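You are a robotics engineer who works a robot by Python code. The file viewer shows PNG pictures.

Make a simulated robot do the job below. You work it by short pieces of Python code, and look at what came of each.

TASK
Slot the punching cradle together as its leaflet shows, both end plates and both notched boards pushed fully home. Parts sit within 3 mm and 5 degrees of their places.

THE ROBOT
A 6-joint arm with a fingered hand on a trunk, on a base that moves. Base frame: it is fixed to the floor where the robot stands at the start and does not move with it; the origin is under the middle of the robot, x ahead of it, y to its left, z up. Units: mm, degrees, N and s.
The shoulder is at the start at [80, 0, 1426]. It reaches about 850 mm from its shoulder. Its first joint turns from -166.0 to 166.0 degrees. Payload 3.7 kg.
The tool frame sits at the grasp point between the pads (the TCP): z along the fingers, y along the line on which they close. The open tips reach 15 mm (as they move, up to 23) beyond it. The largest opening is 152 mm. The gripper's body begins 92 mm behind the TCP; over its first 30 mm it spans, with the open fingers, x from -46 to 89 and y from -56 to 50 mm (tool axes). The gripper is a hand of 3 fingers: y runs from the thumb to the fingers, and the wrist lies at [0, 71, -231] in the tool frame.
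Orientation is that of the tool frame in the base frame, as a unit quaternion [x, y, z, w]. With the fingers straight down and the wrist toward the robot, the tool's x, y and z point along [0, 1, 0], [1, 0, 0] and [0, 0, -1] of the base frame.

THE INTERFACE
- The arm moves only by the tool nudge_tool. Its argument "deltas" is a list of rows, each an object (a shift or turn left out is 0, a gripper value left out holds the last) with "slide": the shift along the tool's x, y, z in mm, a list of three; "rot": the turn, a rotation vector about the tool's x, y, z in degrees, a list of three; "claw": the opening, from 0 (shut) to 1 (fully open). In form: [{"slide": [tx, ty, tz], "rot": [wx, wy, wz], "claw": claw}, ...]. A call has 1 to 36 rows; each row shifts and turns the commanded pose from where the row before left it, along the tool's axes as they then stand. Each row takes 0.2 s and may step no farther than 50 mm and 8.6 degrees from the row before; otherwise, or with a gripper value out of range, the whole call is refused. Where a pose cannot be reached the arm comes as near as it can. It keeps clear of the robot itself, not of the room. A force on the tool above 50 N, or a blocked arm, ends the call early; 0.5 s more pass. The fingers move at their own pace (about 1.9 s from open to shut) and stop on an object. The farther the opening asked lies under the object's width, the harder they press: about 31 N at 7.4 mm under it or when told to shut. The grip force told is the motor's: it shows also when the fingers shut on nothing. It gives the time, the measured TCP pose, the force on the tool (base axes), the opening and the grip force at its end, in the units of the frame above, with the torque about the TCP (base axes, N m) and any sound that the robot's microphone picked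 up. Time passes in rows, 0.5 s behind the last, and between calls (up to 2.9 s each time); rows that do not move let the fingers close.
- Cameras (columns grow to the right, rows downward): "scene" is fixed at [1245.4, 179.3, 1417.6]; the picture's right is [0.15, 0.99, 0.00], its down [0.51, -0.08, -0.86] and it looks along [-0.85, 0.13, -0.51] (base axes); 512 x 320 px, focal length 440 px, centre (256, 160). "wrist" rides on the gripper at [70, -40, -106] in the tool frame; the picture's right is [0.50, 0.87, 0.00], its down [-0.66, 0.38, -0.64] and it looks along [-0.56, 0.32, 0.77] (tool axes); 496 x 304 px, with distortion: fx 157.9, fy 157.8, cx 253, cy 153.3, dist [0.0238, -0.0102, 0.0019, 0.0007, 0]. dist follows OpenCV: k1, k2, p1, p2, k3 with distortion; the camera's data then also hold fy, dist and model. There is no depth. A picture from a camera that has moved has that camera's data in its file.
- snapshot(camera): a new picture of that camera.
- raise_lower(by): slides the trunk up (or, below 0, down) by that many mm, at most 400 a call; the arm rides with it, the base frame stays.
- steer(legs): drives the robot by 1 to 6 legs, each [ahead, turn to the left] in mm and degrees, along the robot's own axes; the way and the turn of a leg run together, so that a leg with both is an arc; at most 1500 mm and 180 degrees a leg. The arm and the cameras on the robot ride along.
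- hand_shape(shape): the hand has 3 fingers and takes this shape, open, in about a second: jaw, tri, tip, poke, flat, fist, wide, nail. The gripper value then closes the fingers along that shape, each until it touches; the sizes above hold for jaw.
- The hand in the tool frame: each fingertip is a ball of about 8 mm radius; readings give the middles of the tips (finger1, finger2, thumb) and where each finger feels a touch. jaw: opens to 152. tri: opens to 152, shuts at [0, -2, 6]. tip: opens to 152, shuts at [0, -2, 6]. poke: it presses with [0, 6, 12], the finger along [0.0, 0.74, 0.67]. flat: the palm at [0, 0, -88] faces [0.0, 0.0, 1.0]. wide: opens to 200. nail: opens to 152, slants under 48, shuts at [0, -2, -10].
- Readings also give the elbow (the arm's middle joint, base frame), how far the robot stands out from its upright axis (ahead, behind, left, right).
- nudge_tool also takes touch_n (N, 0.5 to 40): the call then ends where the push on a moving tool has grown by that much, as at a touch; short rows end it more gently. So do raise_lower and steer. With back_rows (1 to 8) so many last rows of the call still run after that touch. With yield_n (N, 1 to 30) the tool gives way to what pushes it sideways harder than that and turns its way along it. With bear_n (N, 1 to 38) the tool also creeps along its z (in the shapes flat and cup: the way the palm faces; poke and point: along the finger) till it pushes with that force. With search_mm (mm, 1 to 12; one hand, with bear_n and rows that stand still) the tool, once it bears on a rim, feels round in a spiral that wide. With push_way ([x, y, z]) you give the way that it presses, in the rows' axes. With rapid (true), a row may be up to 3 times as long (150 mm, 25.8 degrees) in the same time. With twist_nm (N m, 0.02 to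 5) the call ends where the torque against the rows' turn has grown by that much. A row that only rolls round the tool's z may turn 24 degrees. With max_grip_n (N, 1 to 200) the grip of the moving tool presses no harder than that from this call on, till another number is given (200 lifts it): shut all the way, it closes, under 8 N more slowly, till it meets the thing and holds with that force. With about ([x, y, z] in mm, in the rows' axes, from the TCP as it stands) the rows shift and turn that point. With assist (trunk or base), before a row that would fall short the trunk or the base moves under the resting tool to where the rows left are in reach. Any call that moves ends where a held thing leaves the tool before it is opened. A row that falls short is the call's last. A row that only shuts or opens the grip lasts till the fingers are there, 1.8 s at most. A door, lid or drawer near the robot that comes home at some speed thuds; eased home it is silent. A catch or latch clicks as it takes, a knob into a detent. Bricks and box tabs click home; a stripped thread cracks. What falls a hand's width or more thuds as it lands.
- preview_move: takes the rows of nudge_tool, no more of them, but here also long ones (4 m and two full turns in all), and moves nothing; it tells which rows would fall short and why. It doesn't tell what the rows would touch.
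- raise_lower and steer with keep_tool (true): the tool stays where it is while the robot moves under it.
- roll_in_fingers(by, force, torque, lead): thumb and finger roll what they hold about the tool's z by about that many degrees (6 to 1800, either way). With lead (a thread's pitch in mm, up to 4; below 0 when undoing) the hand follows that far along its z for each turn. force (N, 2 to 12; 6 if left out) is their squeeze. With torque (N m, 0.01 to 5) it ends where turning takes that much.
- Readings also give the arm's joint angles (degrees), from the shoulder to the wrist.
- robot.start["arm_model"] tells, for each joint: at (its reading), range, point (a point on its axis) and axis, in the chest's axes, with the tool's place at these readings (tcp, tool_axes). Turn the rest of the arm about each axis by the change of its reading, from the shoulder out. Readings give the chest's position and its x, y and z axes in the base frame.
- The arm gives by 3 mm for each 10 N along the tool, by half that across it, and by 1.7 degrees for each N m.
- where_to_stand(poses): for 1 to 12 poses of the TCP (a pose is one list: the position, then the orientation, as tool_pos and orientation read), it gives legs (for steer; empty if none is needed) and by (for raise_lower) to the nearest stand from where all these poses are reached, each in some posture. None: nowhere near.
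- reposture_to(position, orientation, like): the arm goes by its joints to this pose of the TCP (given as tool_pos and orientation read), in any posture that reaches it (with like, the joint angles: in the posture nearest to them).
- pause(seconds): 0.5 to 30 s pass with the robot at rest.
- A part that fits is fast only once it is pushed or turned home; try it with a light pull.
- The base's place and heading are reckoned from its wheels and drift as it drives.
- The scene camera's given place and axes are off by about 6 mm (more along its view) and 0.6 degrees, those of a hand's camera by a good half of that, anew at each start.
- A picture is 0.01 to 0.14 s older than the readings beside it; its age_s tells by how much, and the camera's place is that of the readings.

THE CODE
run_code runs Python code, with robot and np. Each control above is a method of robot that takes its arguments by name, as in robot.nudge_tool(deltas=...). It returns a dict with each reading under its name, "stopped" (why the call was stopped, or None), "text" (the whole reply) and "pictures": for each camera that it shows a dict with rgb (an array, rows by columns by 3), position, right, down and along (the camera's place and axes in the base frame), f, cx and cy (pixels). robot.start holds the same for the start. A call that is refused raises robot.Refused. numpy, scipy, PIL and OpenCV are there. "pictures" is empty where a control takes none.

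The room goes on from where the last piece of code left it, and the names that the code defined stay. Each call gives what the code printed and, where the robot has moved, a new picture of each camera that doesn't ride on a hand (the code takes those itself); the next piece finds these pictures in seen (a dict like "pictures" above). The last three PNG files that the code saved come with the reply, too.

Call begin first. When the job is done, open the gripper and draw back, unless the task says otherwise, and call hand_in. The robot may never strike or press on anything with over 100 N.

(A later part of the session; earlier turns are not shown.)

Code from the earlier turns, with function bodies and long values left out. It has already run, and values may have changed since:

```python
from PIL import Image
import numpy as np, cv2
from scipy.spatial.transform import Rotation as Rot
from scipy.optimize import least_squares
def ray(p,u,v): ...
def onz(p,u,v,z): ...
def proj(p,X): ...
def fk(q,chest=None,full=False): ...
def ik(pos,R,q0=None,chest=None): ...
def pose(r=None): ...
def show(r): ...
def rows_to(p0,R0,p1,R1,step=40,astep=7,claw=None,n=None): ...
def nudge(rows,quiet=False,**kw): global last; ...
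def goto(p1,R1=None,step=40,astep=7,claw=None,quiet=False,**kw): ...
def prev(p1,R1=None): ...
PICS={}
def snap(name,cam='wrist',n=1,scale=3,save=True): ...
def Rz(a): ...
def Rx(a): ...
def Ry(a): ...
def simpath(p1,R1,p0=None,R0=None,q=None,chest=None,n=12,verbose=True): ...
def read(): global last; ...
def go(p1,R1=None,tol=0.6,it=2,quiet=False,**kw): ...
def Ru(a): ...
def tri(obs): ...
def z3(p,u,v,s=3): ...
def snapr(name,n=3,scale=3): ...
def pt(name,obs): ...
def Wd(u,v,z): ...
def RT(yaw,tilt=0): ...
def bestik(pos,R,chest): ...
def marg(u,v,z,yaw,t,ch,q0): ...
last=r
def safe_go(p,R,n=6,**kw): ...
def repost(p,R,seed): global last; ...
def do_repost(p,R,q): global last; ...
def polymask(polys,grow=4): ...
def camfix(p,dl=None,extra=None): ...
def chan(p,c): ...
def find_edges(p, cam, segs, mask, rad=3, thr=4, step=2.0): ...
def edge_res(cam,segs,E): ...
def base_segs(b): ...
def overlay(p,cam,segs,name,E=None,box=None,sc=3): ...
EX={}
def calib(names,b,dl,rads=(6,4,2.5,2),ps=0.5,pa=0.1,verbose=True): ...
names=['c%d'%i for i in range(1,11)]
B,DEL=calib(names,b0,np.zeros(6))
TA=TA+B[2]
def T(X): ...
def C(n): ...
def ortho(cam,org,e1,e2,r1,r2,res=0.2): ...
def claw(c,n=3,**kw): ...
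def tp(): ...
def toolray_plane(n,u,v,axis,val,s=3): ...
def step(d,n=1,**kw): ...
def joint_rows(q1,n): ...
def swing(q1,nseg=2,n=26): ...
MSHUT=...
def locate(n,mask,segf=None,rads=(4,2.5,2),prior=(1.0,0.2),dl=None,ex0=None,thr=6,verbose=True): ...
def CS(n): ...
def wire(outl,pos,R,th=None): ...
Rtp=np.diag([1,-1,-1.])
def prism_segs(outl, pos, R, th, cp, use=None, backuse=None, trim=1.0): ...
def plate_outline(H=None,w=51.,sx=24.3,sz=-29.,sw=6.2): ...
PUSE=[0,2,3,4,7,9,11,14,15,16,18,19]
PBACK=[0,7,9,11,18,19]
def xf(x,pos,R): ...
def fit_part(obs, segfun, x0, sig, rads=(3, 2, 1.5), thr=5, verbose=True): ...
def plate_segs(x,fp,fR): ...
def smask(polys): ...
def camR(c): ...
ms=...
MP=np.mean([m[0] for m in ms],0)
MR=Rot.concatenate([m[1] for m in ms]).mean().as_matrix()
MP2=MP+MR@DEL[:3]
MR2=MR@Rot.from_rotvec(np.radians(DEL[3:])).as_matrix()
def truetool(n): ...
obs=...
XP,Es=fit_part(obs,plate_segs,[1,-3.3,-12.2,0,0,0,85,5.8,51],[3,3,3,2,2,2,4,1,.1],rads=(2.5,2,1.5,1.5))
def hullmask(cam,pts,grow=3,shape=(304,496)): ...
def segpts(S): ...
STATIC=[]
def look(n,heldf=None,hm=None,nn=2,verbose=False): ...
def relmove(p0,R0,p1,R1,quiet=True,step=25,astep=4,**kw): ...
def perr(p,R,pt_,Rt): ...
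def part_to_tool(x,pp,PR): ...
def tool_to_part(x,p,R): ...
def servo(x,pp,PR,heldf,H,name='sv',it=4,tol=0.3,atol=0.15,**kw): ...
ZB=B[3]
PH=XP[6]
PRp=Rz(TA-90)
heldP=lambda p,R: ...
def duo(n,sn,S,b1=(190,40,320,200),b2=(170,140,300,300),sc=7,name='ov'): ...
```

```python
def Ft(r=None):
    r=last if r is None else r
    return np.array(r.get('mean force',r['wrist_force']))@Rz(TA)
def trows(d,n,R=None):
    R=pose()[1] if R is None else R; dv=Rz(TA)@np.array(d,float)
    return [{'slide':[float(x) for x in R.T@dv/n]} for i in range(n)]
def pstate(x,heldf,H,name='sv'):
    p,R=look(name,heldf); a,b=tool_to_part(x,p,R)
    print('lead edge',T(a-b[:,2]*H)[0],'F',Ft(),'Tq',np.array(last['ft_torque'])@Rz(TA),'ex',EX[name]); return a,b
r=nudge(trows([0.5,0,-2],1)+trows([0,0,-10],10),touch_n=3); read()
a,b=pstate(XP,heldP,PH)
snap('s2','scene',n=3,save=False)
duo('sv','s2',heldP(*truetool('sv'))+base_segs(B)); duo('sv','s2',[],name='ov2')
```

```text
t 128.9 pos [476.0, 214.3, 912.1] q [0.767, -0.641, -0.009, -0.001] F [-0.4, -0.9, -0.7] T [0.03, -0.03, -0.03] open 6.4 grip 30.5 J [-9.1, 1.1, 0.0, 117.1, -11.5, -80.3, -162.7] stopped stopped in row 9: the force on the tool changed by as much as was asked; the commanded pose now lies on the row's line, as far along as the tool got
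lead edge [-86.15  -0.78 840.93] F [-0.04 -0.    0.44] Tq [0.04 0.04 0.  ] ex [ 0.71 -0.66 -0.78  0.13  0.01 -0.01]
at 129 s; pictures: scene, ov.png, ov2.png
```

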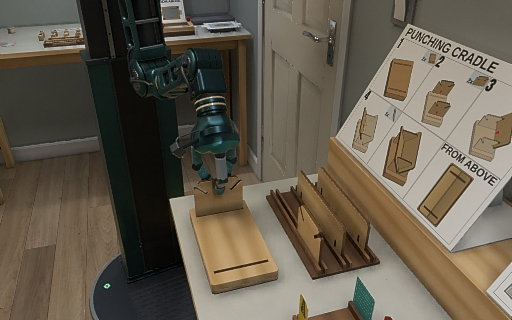

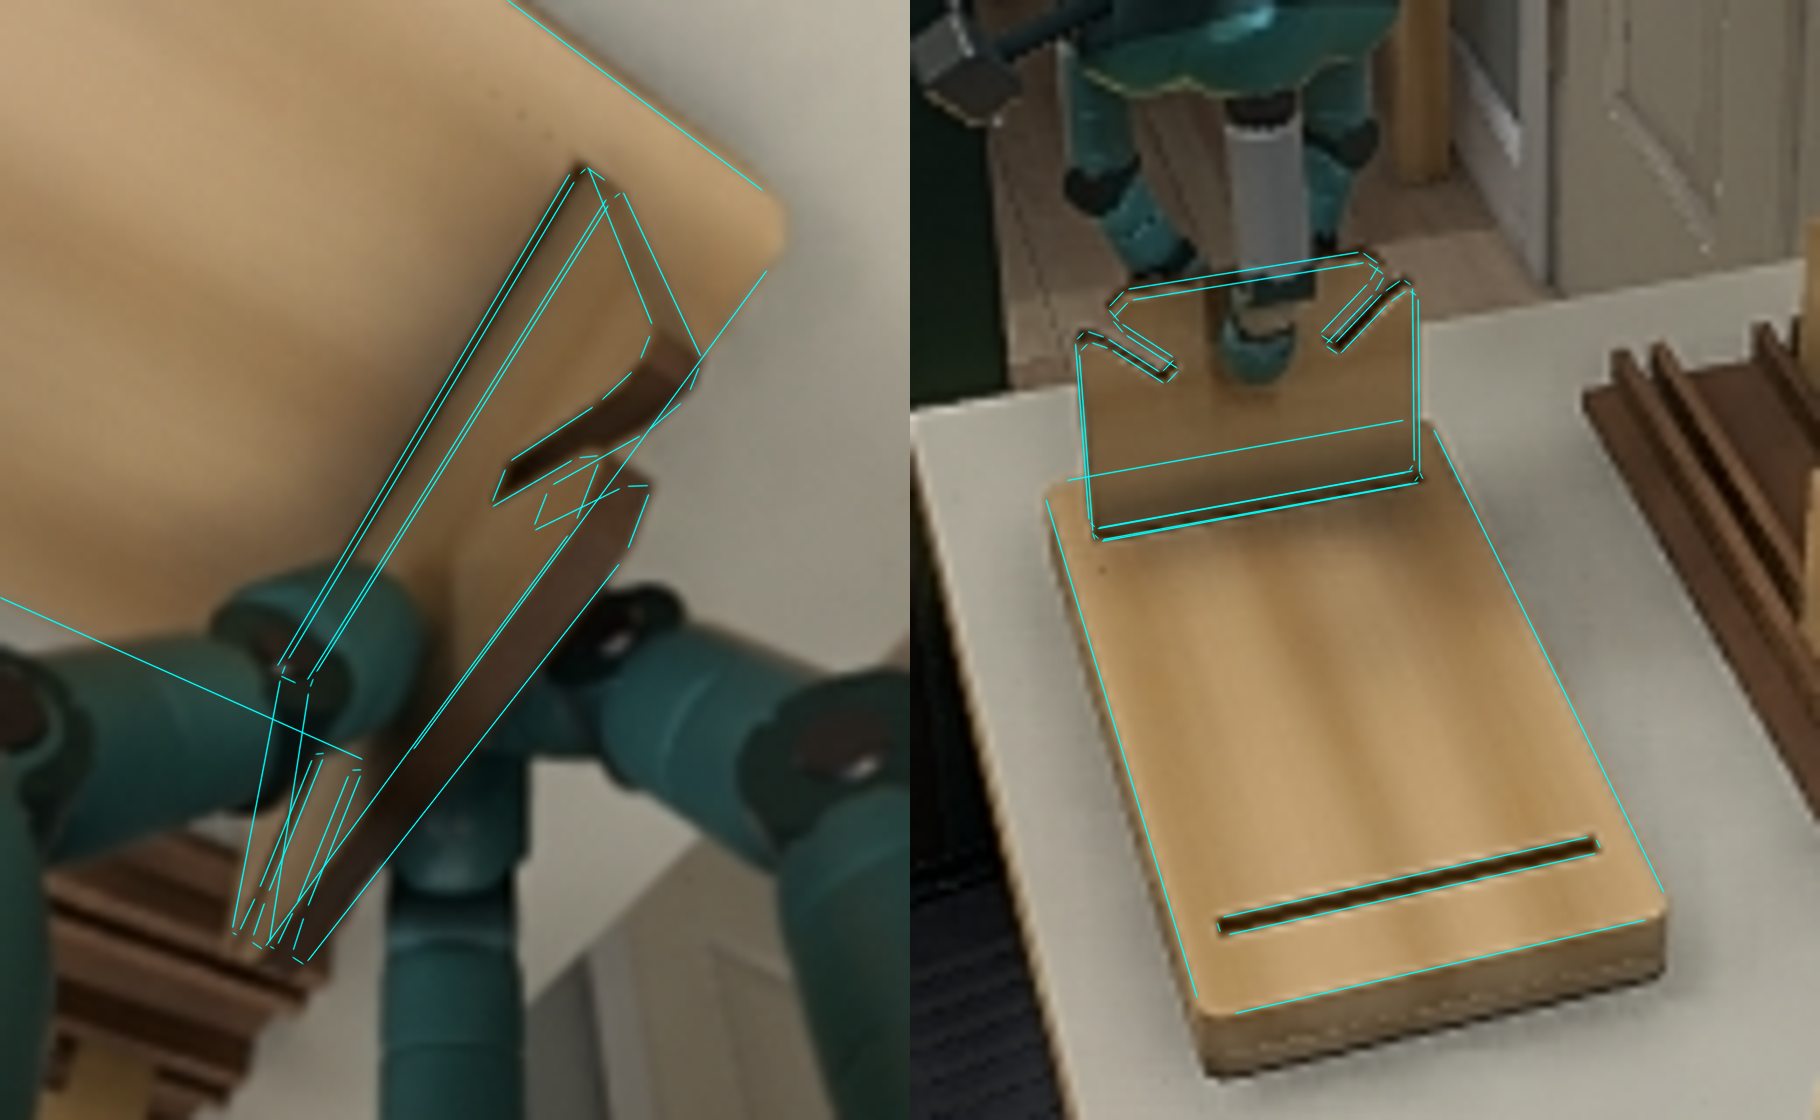

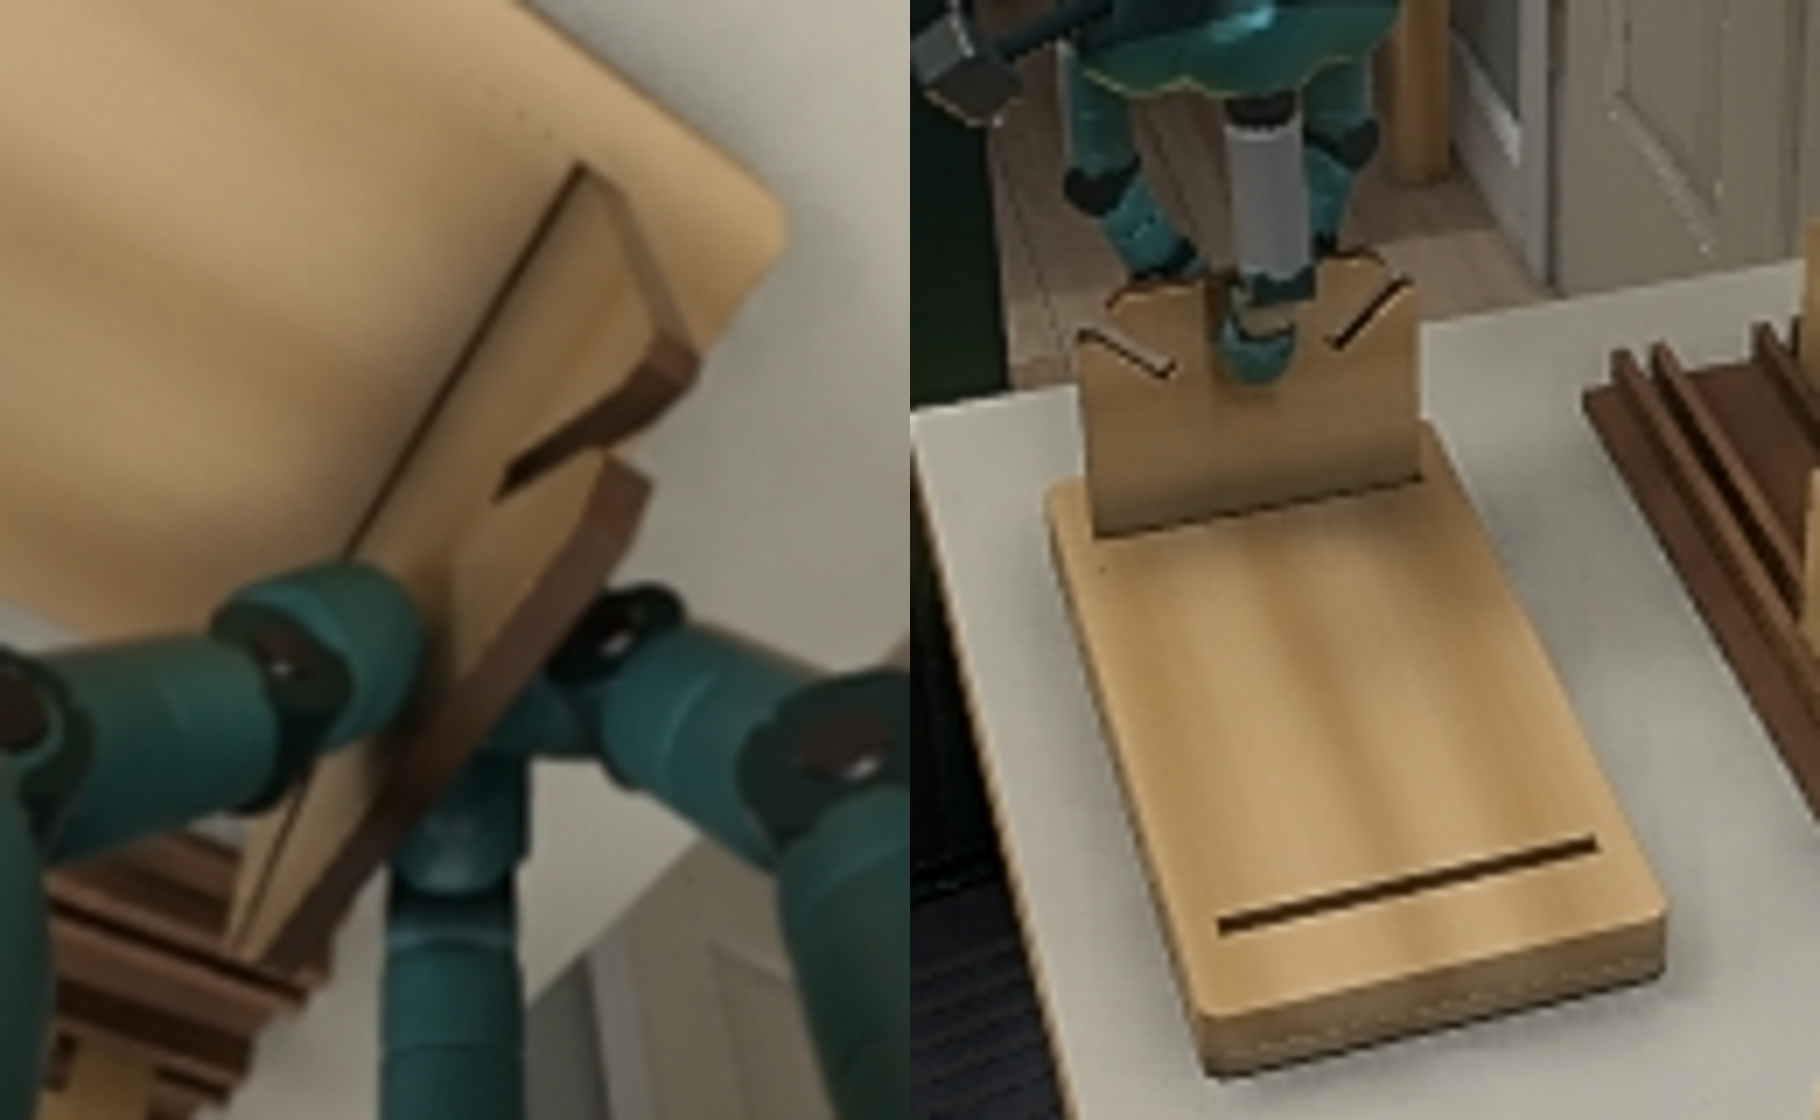

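```python
def seat_try(x,heldf,H,u,tries=5):
    for i in range(tries):
        a,b=pstate(x,heldf,H); le=T(a-b[:,2]*H)[0]
        if le[2]<ZB-2.5: return True
        up=max(0,ZB+1.0-le[2])
        r=nudge(trows([(u-le[0])/2,-le[1]/2,up],1)+trows([(u-le[0])/2,-le[1]/2,0],1)+[{}]+trows([0,0,le[2]*-1-up+ZB-6],10),touch_n=2.5,quiet=True); print(r['stopped']); read()
    a,b=pstate(x,heldf,H); return T(a-b[:,2]*H)[0][2]<ZB-2.5
print(seat_try(XP,heldP,PH,-85.05,4))
snap('s2','scene',n=3,save=False)
duo('sv','s2',heldP(*truetool('sv'))+base_segs(B)); duo('sv','s2',[],name='ov2')
```

```text
lead edge [-86.12  -0.71 840.89] F [-0.04 -0.    0.44] Tq [0.04 0.04 0.  ] ex [ 0.65 -0.67 -0.73  0.12  0.   -0.  ]
stopped in row 9: the force on the tool changed by as much as was asked; the commanded pose now lies on the row's line, as far along as the tool got
lead edge [-84.15   0.66 841.01] F [-0.3  -0.16  1.  ] Tq [-0.   -0.01  0.01] ex [ 0.1  -0.61 -0.16  0.06  0.01  0.06]
stopped in row 8: the force on the tool changed by as much as was asked; the commanded pose now lies on the row's line, as far along as the tool got
lead edge [-84.65   0.02 840.68] F [ 0.44  0.22 -0.27] Tq [-0.04 -0.01  0.01] ex [ 0.37  0.32 -0.74  0.05 -0.01 -0.02]
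stopped in row 8: the force on the tool changed by as much as was asked; the commanded pose now lies on the row's line, as far along as the tool got
lead edge [-85.57  -0.76 840.93] F [0.04 0.17 0.17] Tq [-0.01  0.01  0.02] ex [ 0.27  0.48 -0.05 -0.01  0.01 -0.03]
stopped in row 8: the force on the tool changed by as much as was asked; the commanded pose now lies on the row's line, as far along as the tool got
lead edge [-84.68   1.02 840.85] F [-0.19 -0.1  -0.3 ] Tq [-0.02 -0.02 -0.03] ex [ 0.63 -0.09 -0.16  0.03  0.02  0.04]
False
at 140 s; pictures: scene, ov.png, ov2.png
```

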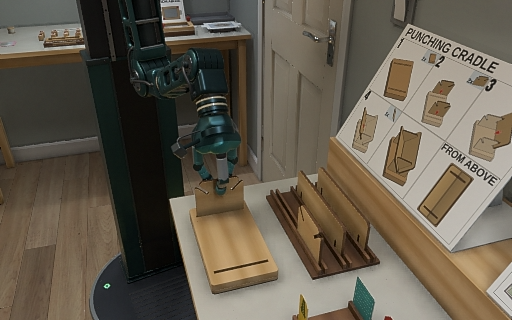

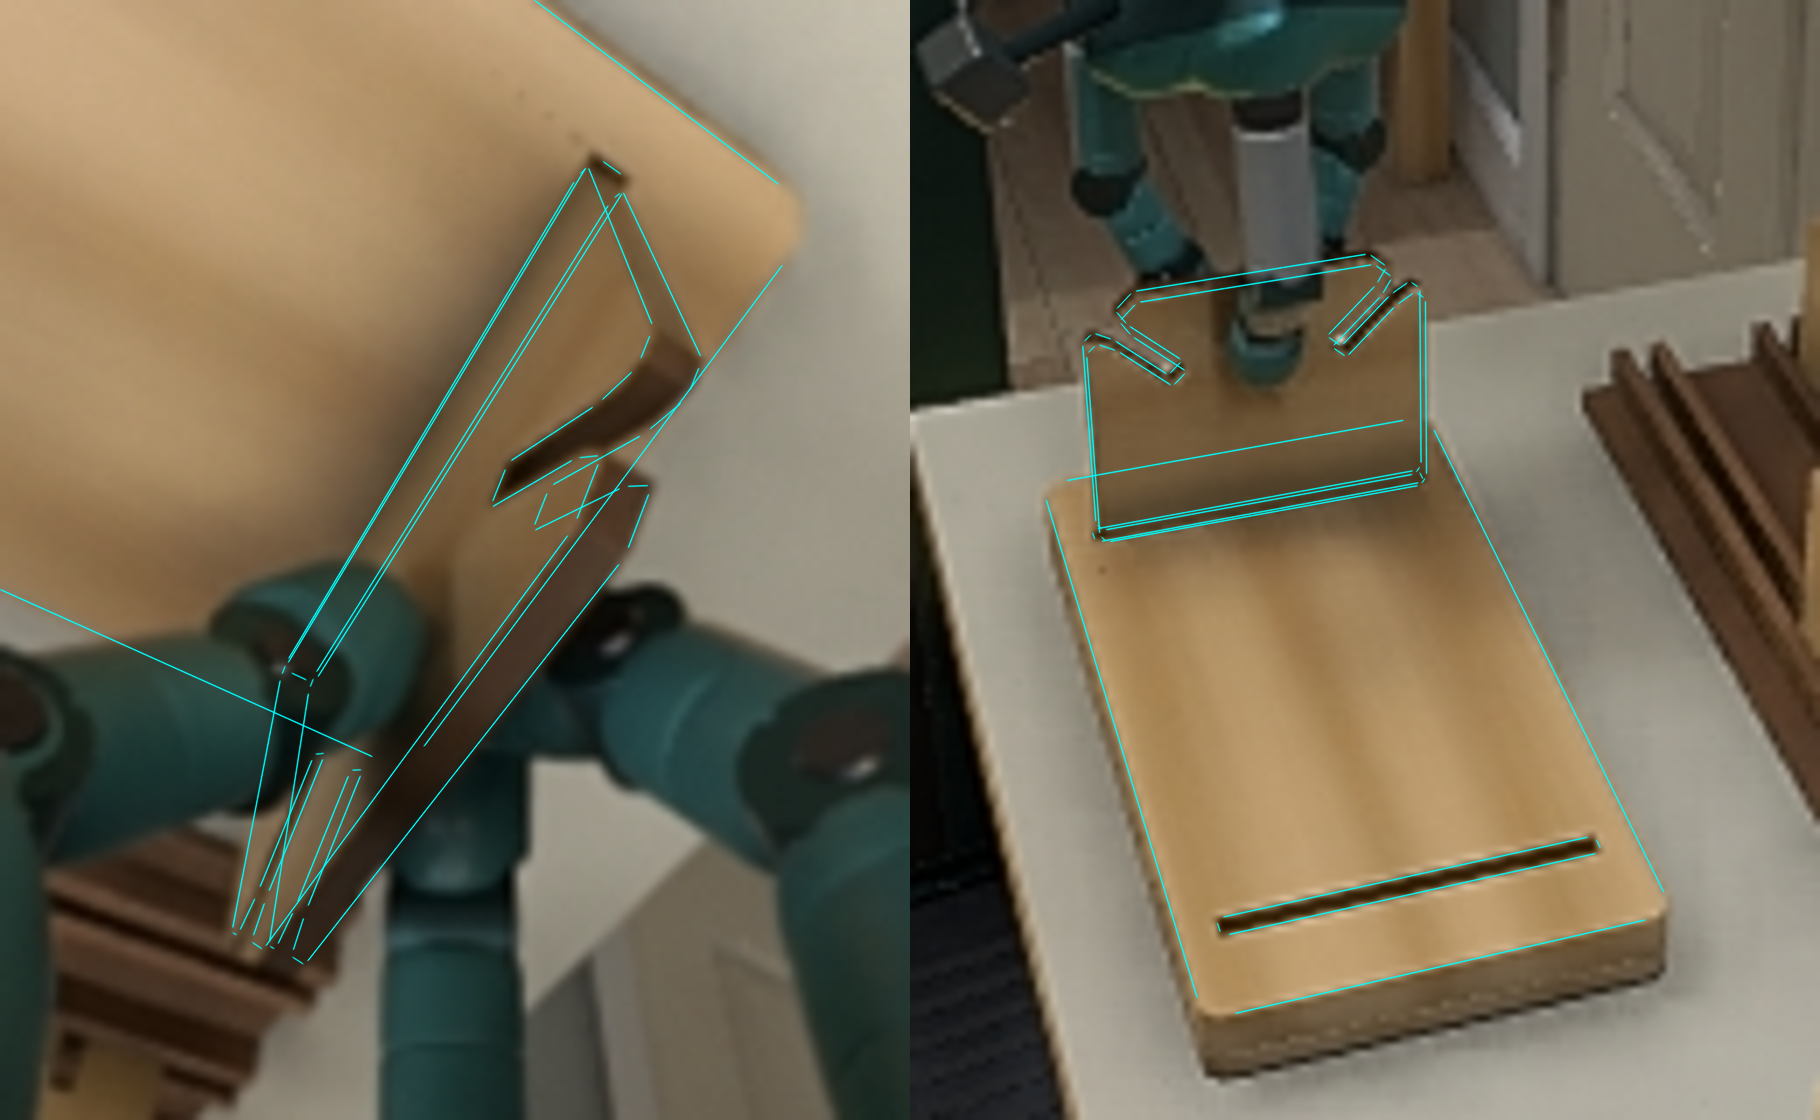

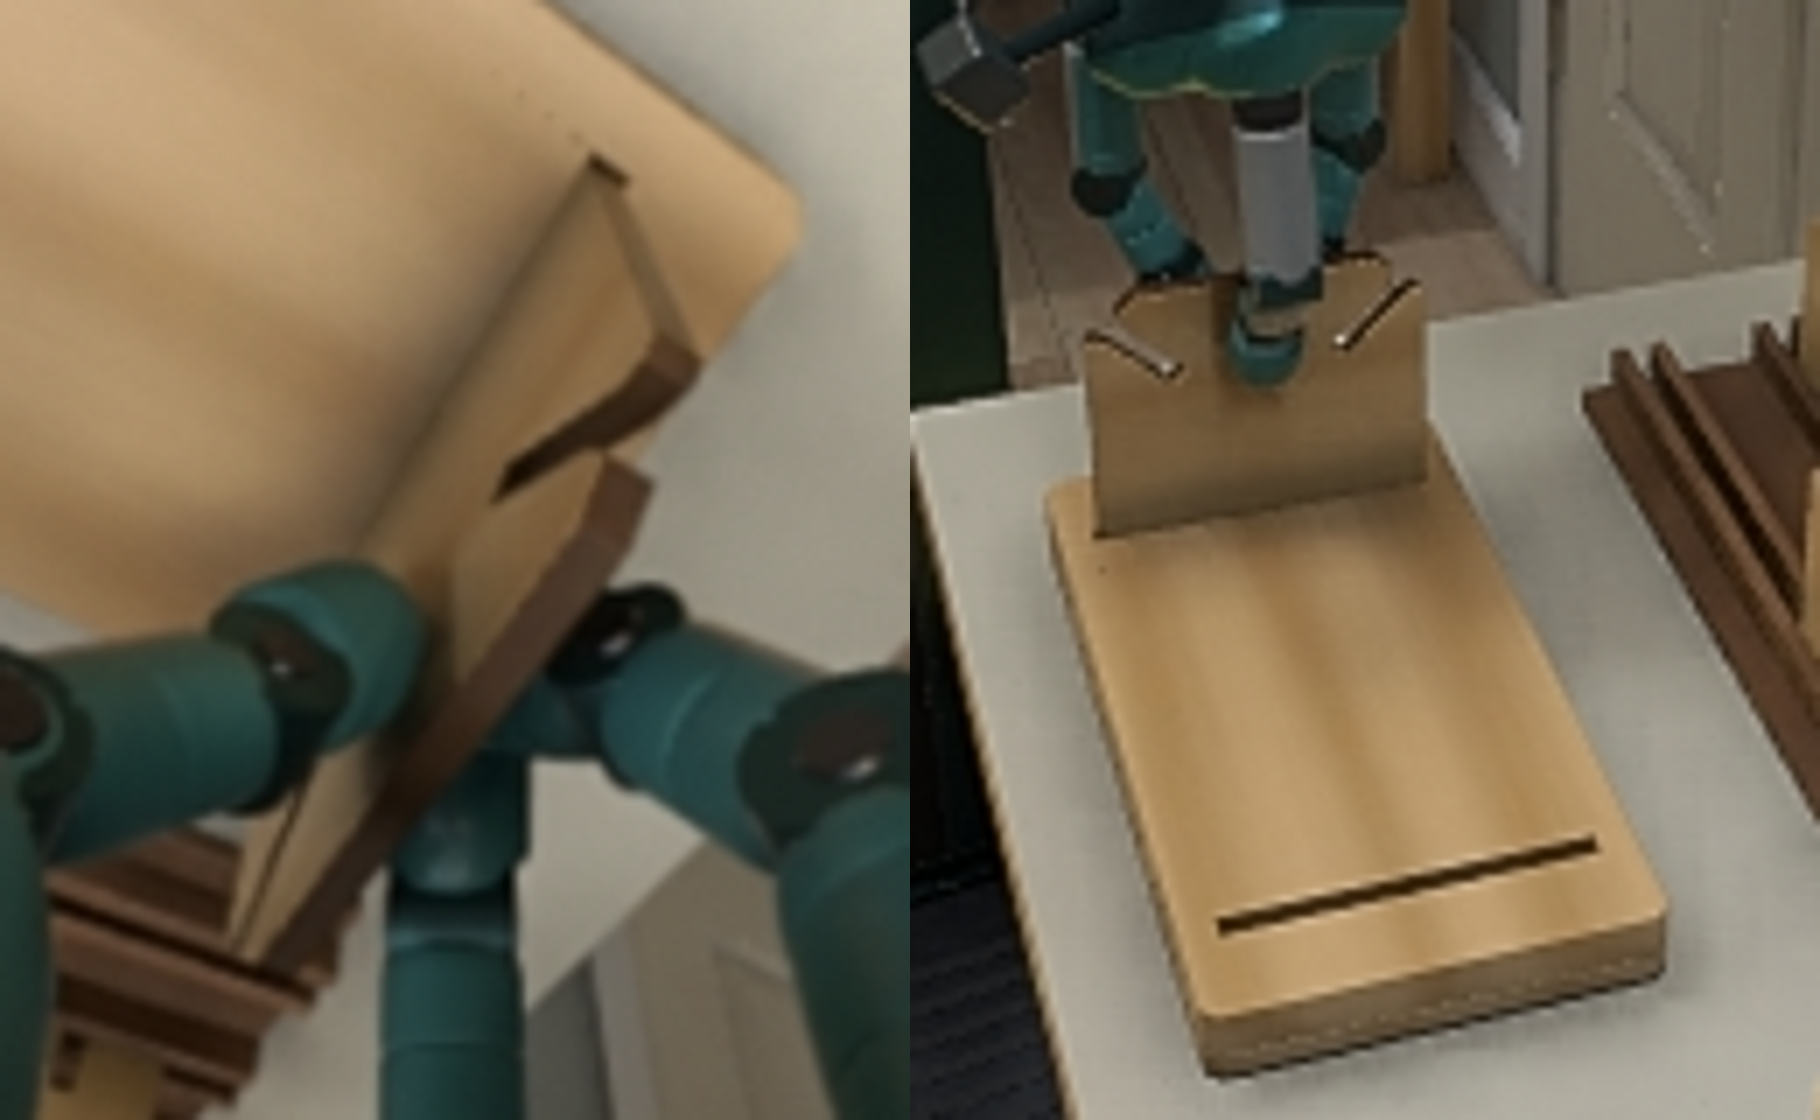

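```python
rows=trows([0.4,-1.0,0],3)+trows([-1.8,0,0],10)+trows([1.0,0,0],6)+[{}]*3
r=nudge(rows,bear_n=3); print(r['text'][-600:]); read()
a,b=pstate(XP,heldP,PH)
snap('s2','scene',n=3,save=False)
duo('sv','s2',heldP(*truetool('sv'))+base_segs(B)); duo('sv','s2',[],name='ov2')
```

```text
t 145.2 pos [476.7, 215.6, 898.2] q [0.768, -0.64, -0.007, -0.003] F [0.1, -0.9, 2.4] T [-0.01, 0.0, 0.01] open 6.4 grip 30.7 J [-9.3, 0.4, 0.0, 114.7, -11.7, -77.1, -161.9] stopped None
4]
mean force: [0.16, -0.1, 2.44]
ft_torque: [-0.01, 0.0, 0.01]
opening: 6.4
grip_force: 30.7
shape: jaw
fingertips: [[5.0, 2.3, 6.0], [-5.2, 3.0, 4.2], [-0.6, -13.1, 5.6]]
touch: [-, -, [-0.2, -7.7, 5.9]]
joint angles: [-9.3, 0.4, 0.0, 114.7, -11.7, -77.1, -161.9]
elbow: [189.5, 78.3, 1051.5]
joints allow a turn about the tool's z of: [70.0, 0.0]
trunk travel left (down, up): [-752.0, 88.0]
robot x, y, heading: [79.4, 31.4, 20.1]
stands out: [496.0, 268.0, 304.0, 304.0]
chest position: [82.1, 29.7, 1391.3]
chest axes: [[0.9389, 0.3442, 0.0002], [-0.3442, 0.9389, 0.0], [-0.0002, -0.0001, 1.0]]
lead edge [-85.65  -0.11 826.84] F [0.41 0.12 2.65] Tq [ 0.02 -0.03  0.01] ex [ 0.98 -0.35  0.01  0.04  0.05  0.02]
at 146 s; pictures: scene, ov.png, ov2.png
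```

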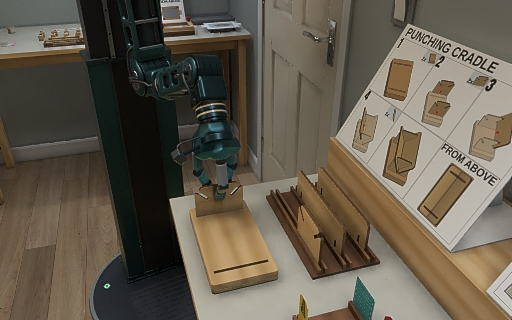

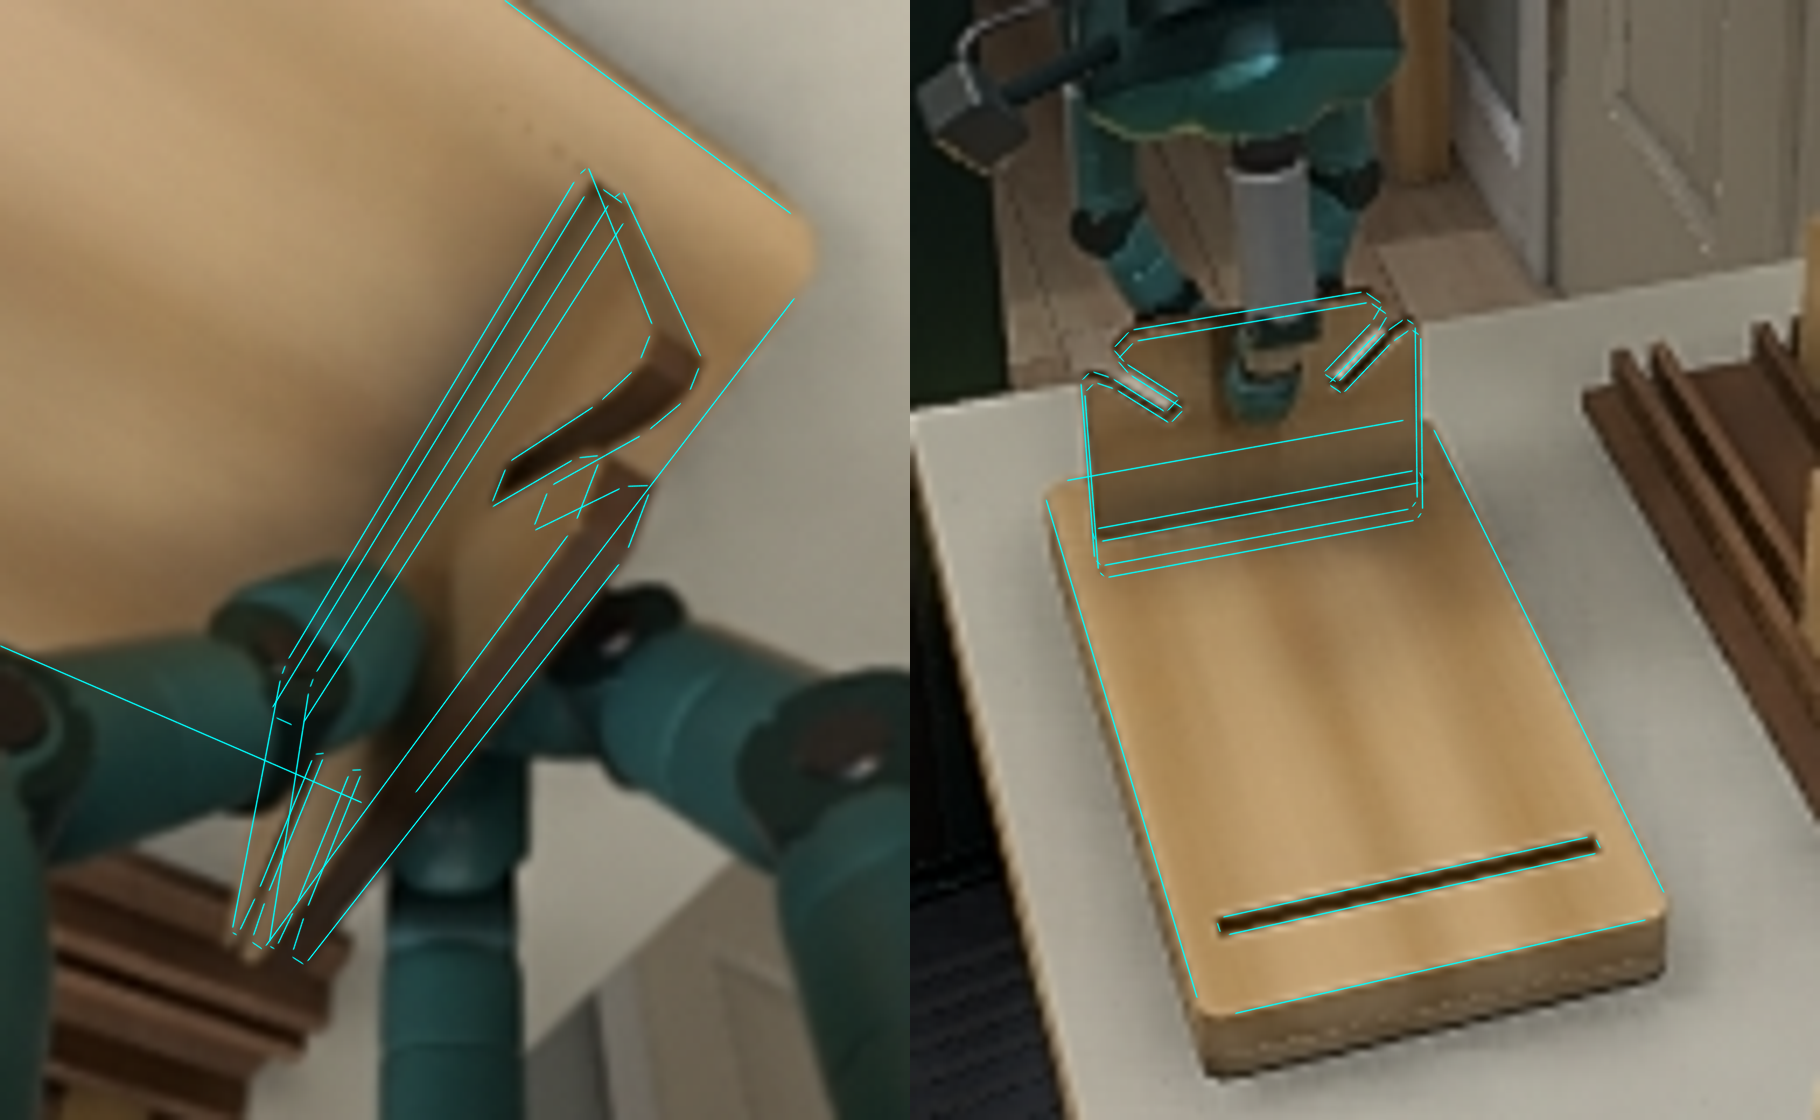

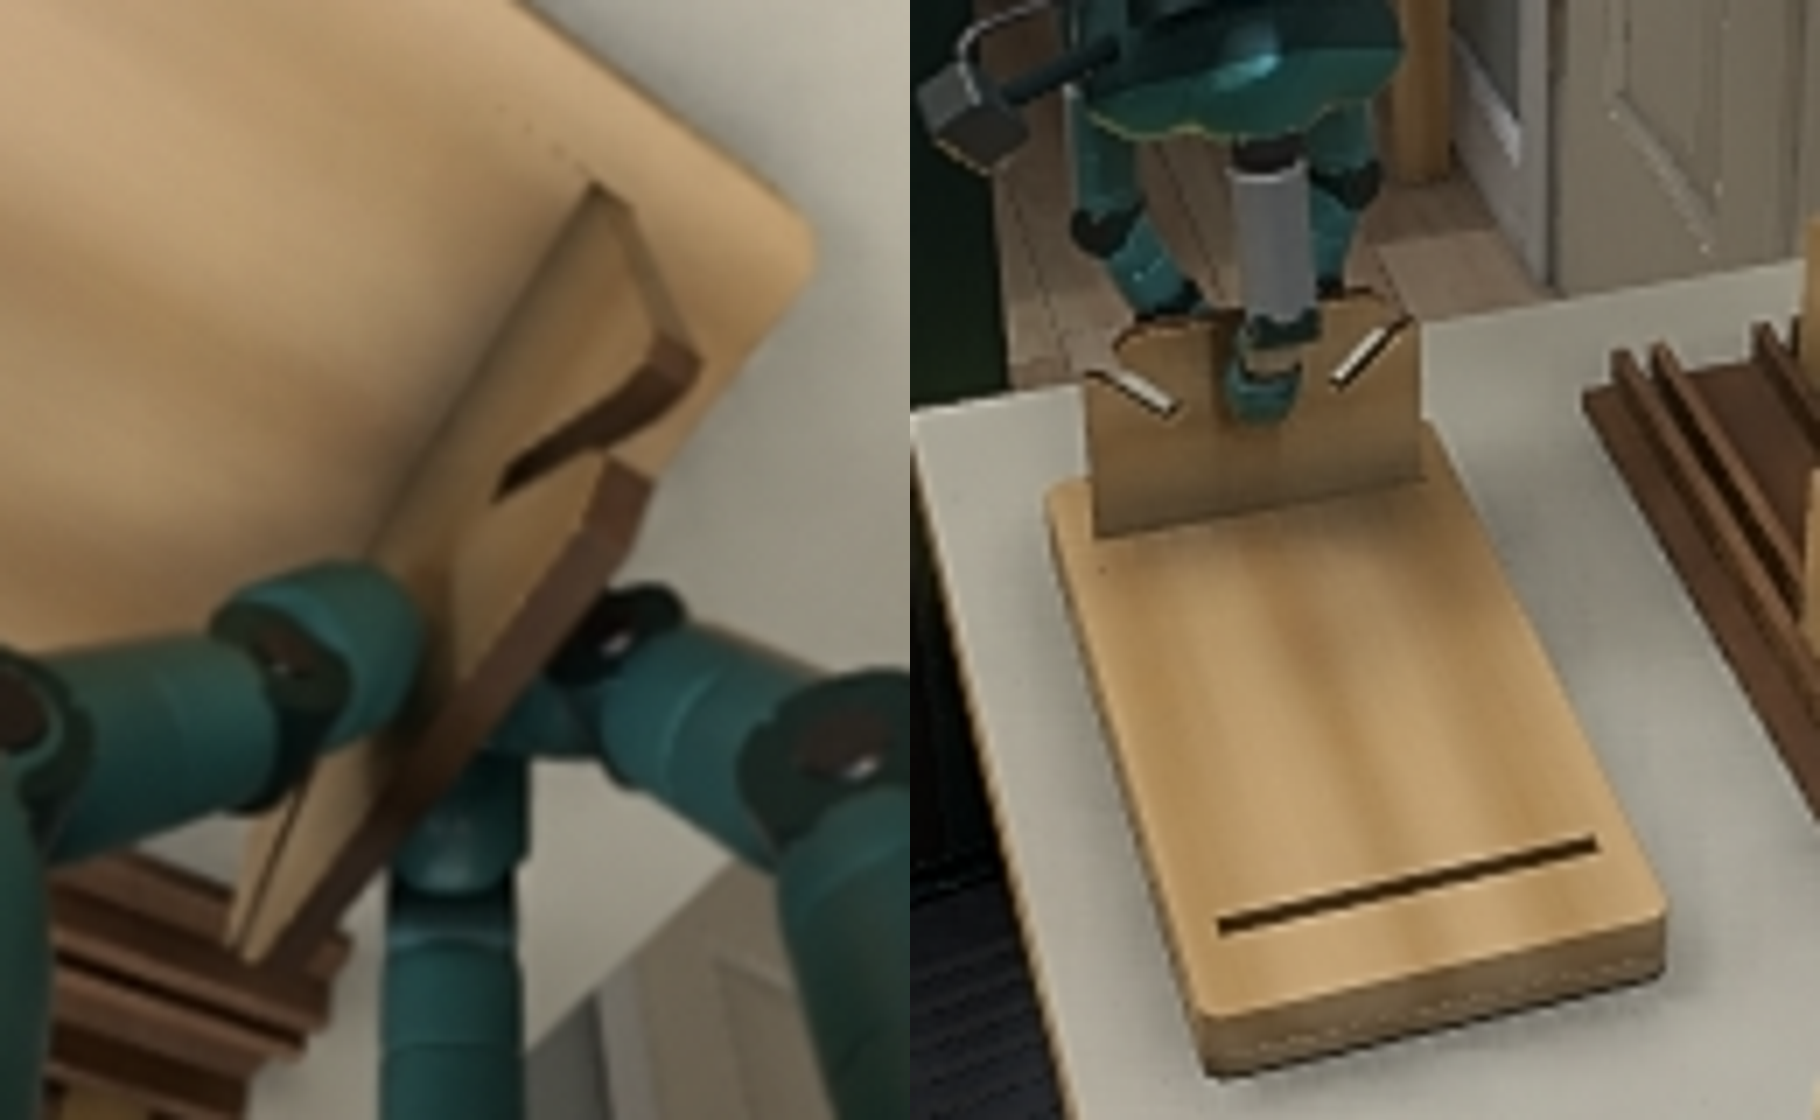

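```python
def extra_text(r):
    ks=('clock','tool_pos','orientation','wrist_force','ft_torque','opening','grip_force','shape','fingertips','joint','elbow','trunk','robot x','stands','chest','mean force','touch')
    return [l for l in r['text'].split('\n') if not l.startswith(ks)]
for f in (8,14,20):
    r=nudge([{}]*10,bear_n=f,quiet=True); print(f,extra_text(r)); read(); a,b=pstate(XP,heldP,PH)
snap('s2','scene',n=3,save=False)
duo('sv','s2',heldP(*truetool('sv'))+base_segs(B))
```

```text
8 []
lead edge [-84.93   0.16 826.54] F [-1.12  0.06  8.44] Tq [ 0.02 -0.    0.  ] ex [ 0.55  0.66 -0.3   0.    0.01 -0.08]
14 []
lead edge [-84.55   0.24 826.37] F [-1.5  -0.4  12.77] Tq [-0.02  0.   -0.04] ex [ 0.92 -0.23 -0.36  0.08  0.04 -0.05]
20 []
lead edge [-84.21   0.16 826.09] F [-2.31 -0.75 19.05] Tq [ 0.   -0.03  0.01] ex [ 0.11  0.04  0.53 -0.    0.02 -0.07]
at 154 s; pictures: scene, ov.png
```

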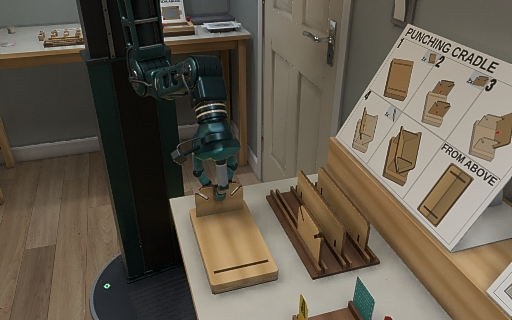

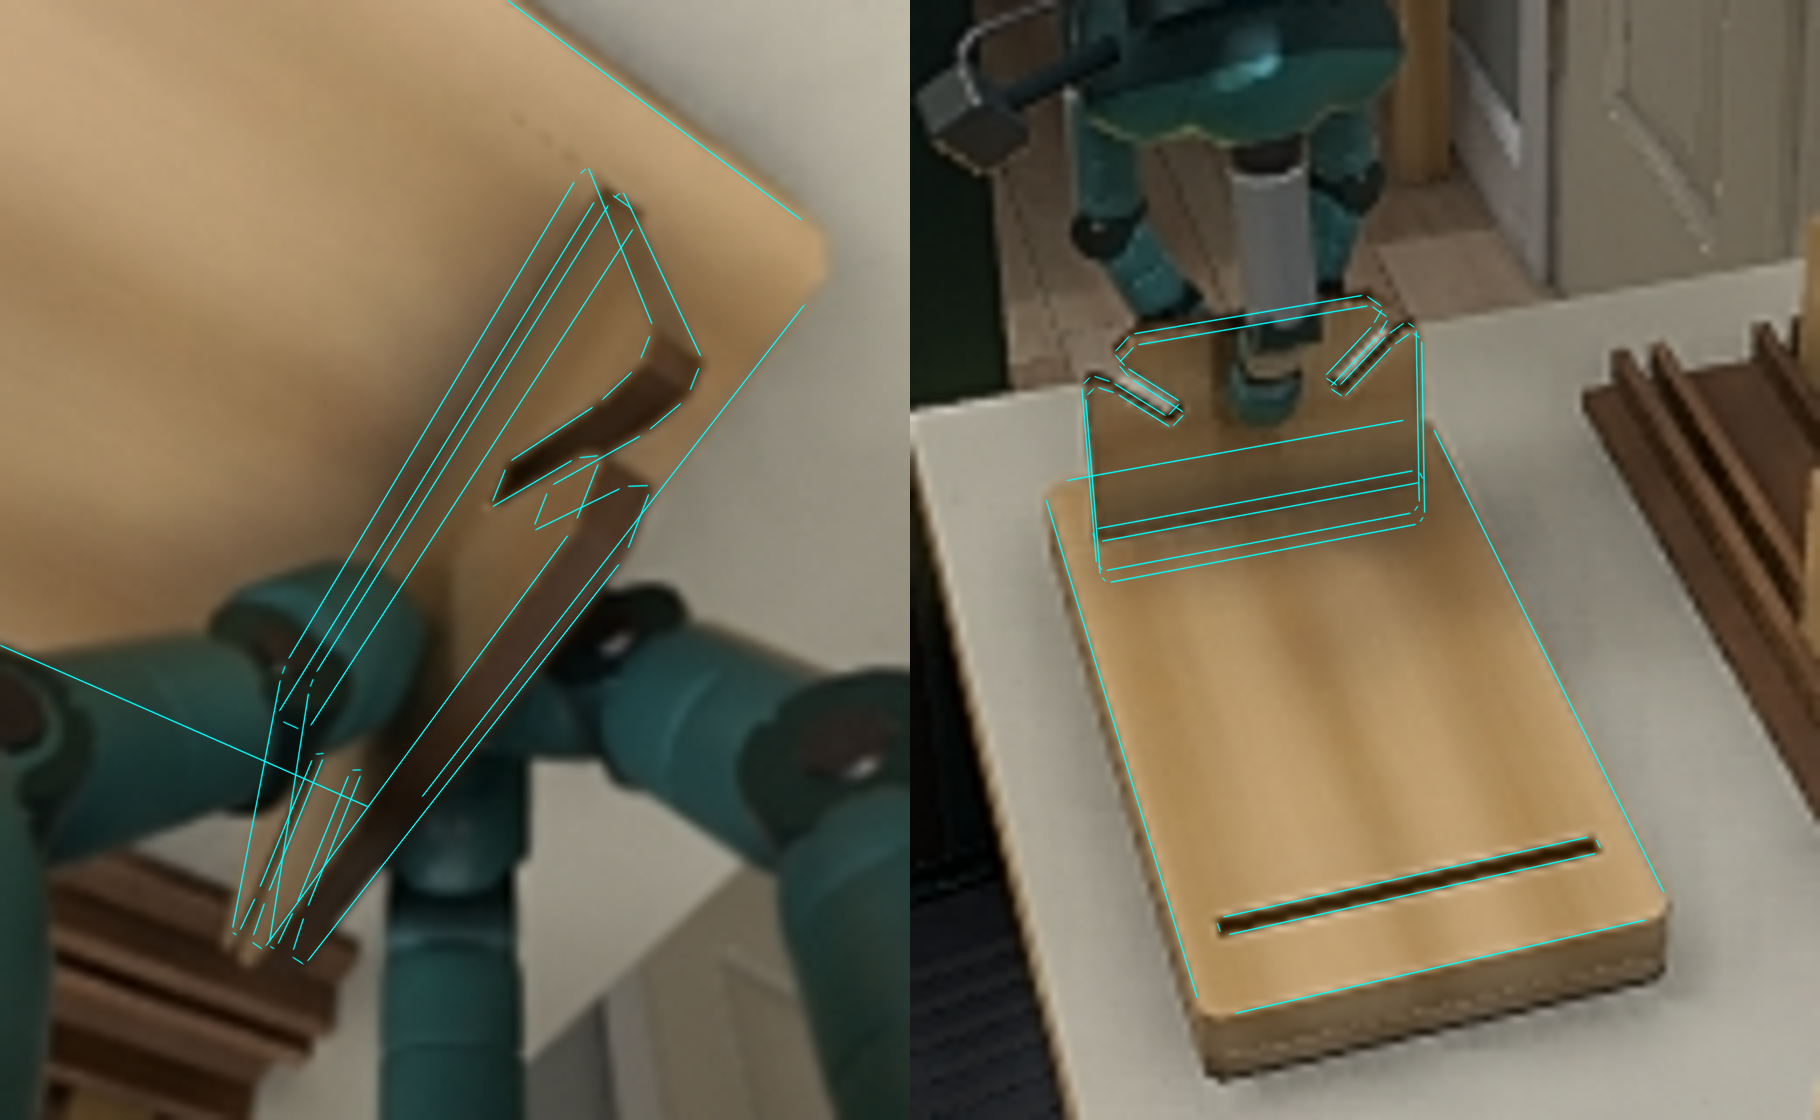

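```python
r=nudge([{}]*8,bear_n=2,quiet=True); read(); print(Ft())
claw(0.22)
r=nudge(trows([0,0,60],6),touch_n=5); read()
snap('p1',n=3,save=False)
snap('s3','scene',n=4,save=False)
def slotdepth(n,k,d):
    S=[]
    for dd in d:
        for j in (-1,1): S.append((Wd(k*85.1-3.2,j*51.5,ZB-dd),Wd(k*85.1+3.2,j*51.5,ZB-dd)))
    return S
ims=[]
for n,k,j in (('c6',1,1),('c5',-1,1),('c3',1,1),('g2',1,-1)):
    c=proj(C(n),Wd(k*85.1,j*51.5,ZB-7))[0].round().astype(int); bx=(max(0,c[0]-15),c[1]-20,min(496,c[0]+15),c[1]+20)
    if bx[2]-bx[0]<30: bx=(466,bx[1],496,bx[3])
    a=overlay(PICS[n],C(n),slotdepth(n,k,(0,14.3,20)),None,box=bx,sc=14); b=overlay(PICS[n],C(n),[],None,box=bx,sc=14)
    ims.append(np.vstack([np.clip(a*1.8,0,255),np.clip(b*1.8,0,255)]).astype(np.uint8))
Image.fromarray(np.hstack(ims)).save('ov.png')
```

```text
[0.3  0.25 1.87]
t 158.7 pos [477.6, 215.5, 897.8] q [0.767, -0.641, -0.008, -0.002] F [-0.3, -0.7, 0.0] T [-0.04, -0.02, 0.0] open 32.8 grip 0.1 J [-9.2, 0.4, 0.0, 114.4, -11.7, -77.0, -161.9] stopped None
tips [[22.2, 12.2, 6.0], [-21.3, 11.9, 5.8], [0.4, -24.7, 6.3]]
t 161.6 pos [477.3, 216.0, 956.4] q [0.767, -0.641, -0.008, -0.002] F [0.4, 0.2, 0.1] T [-0.02, 0.0, 0.02] open 32.8 grip 0.1 J [-9.2, 4.7, 0.0, 123.4, -11.3, -89.9, -164.7] stopped None
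at 162 s; pictures: scene, ov.png
```

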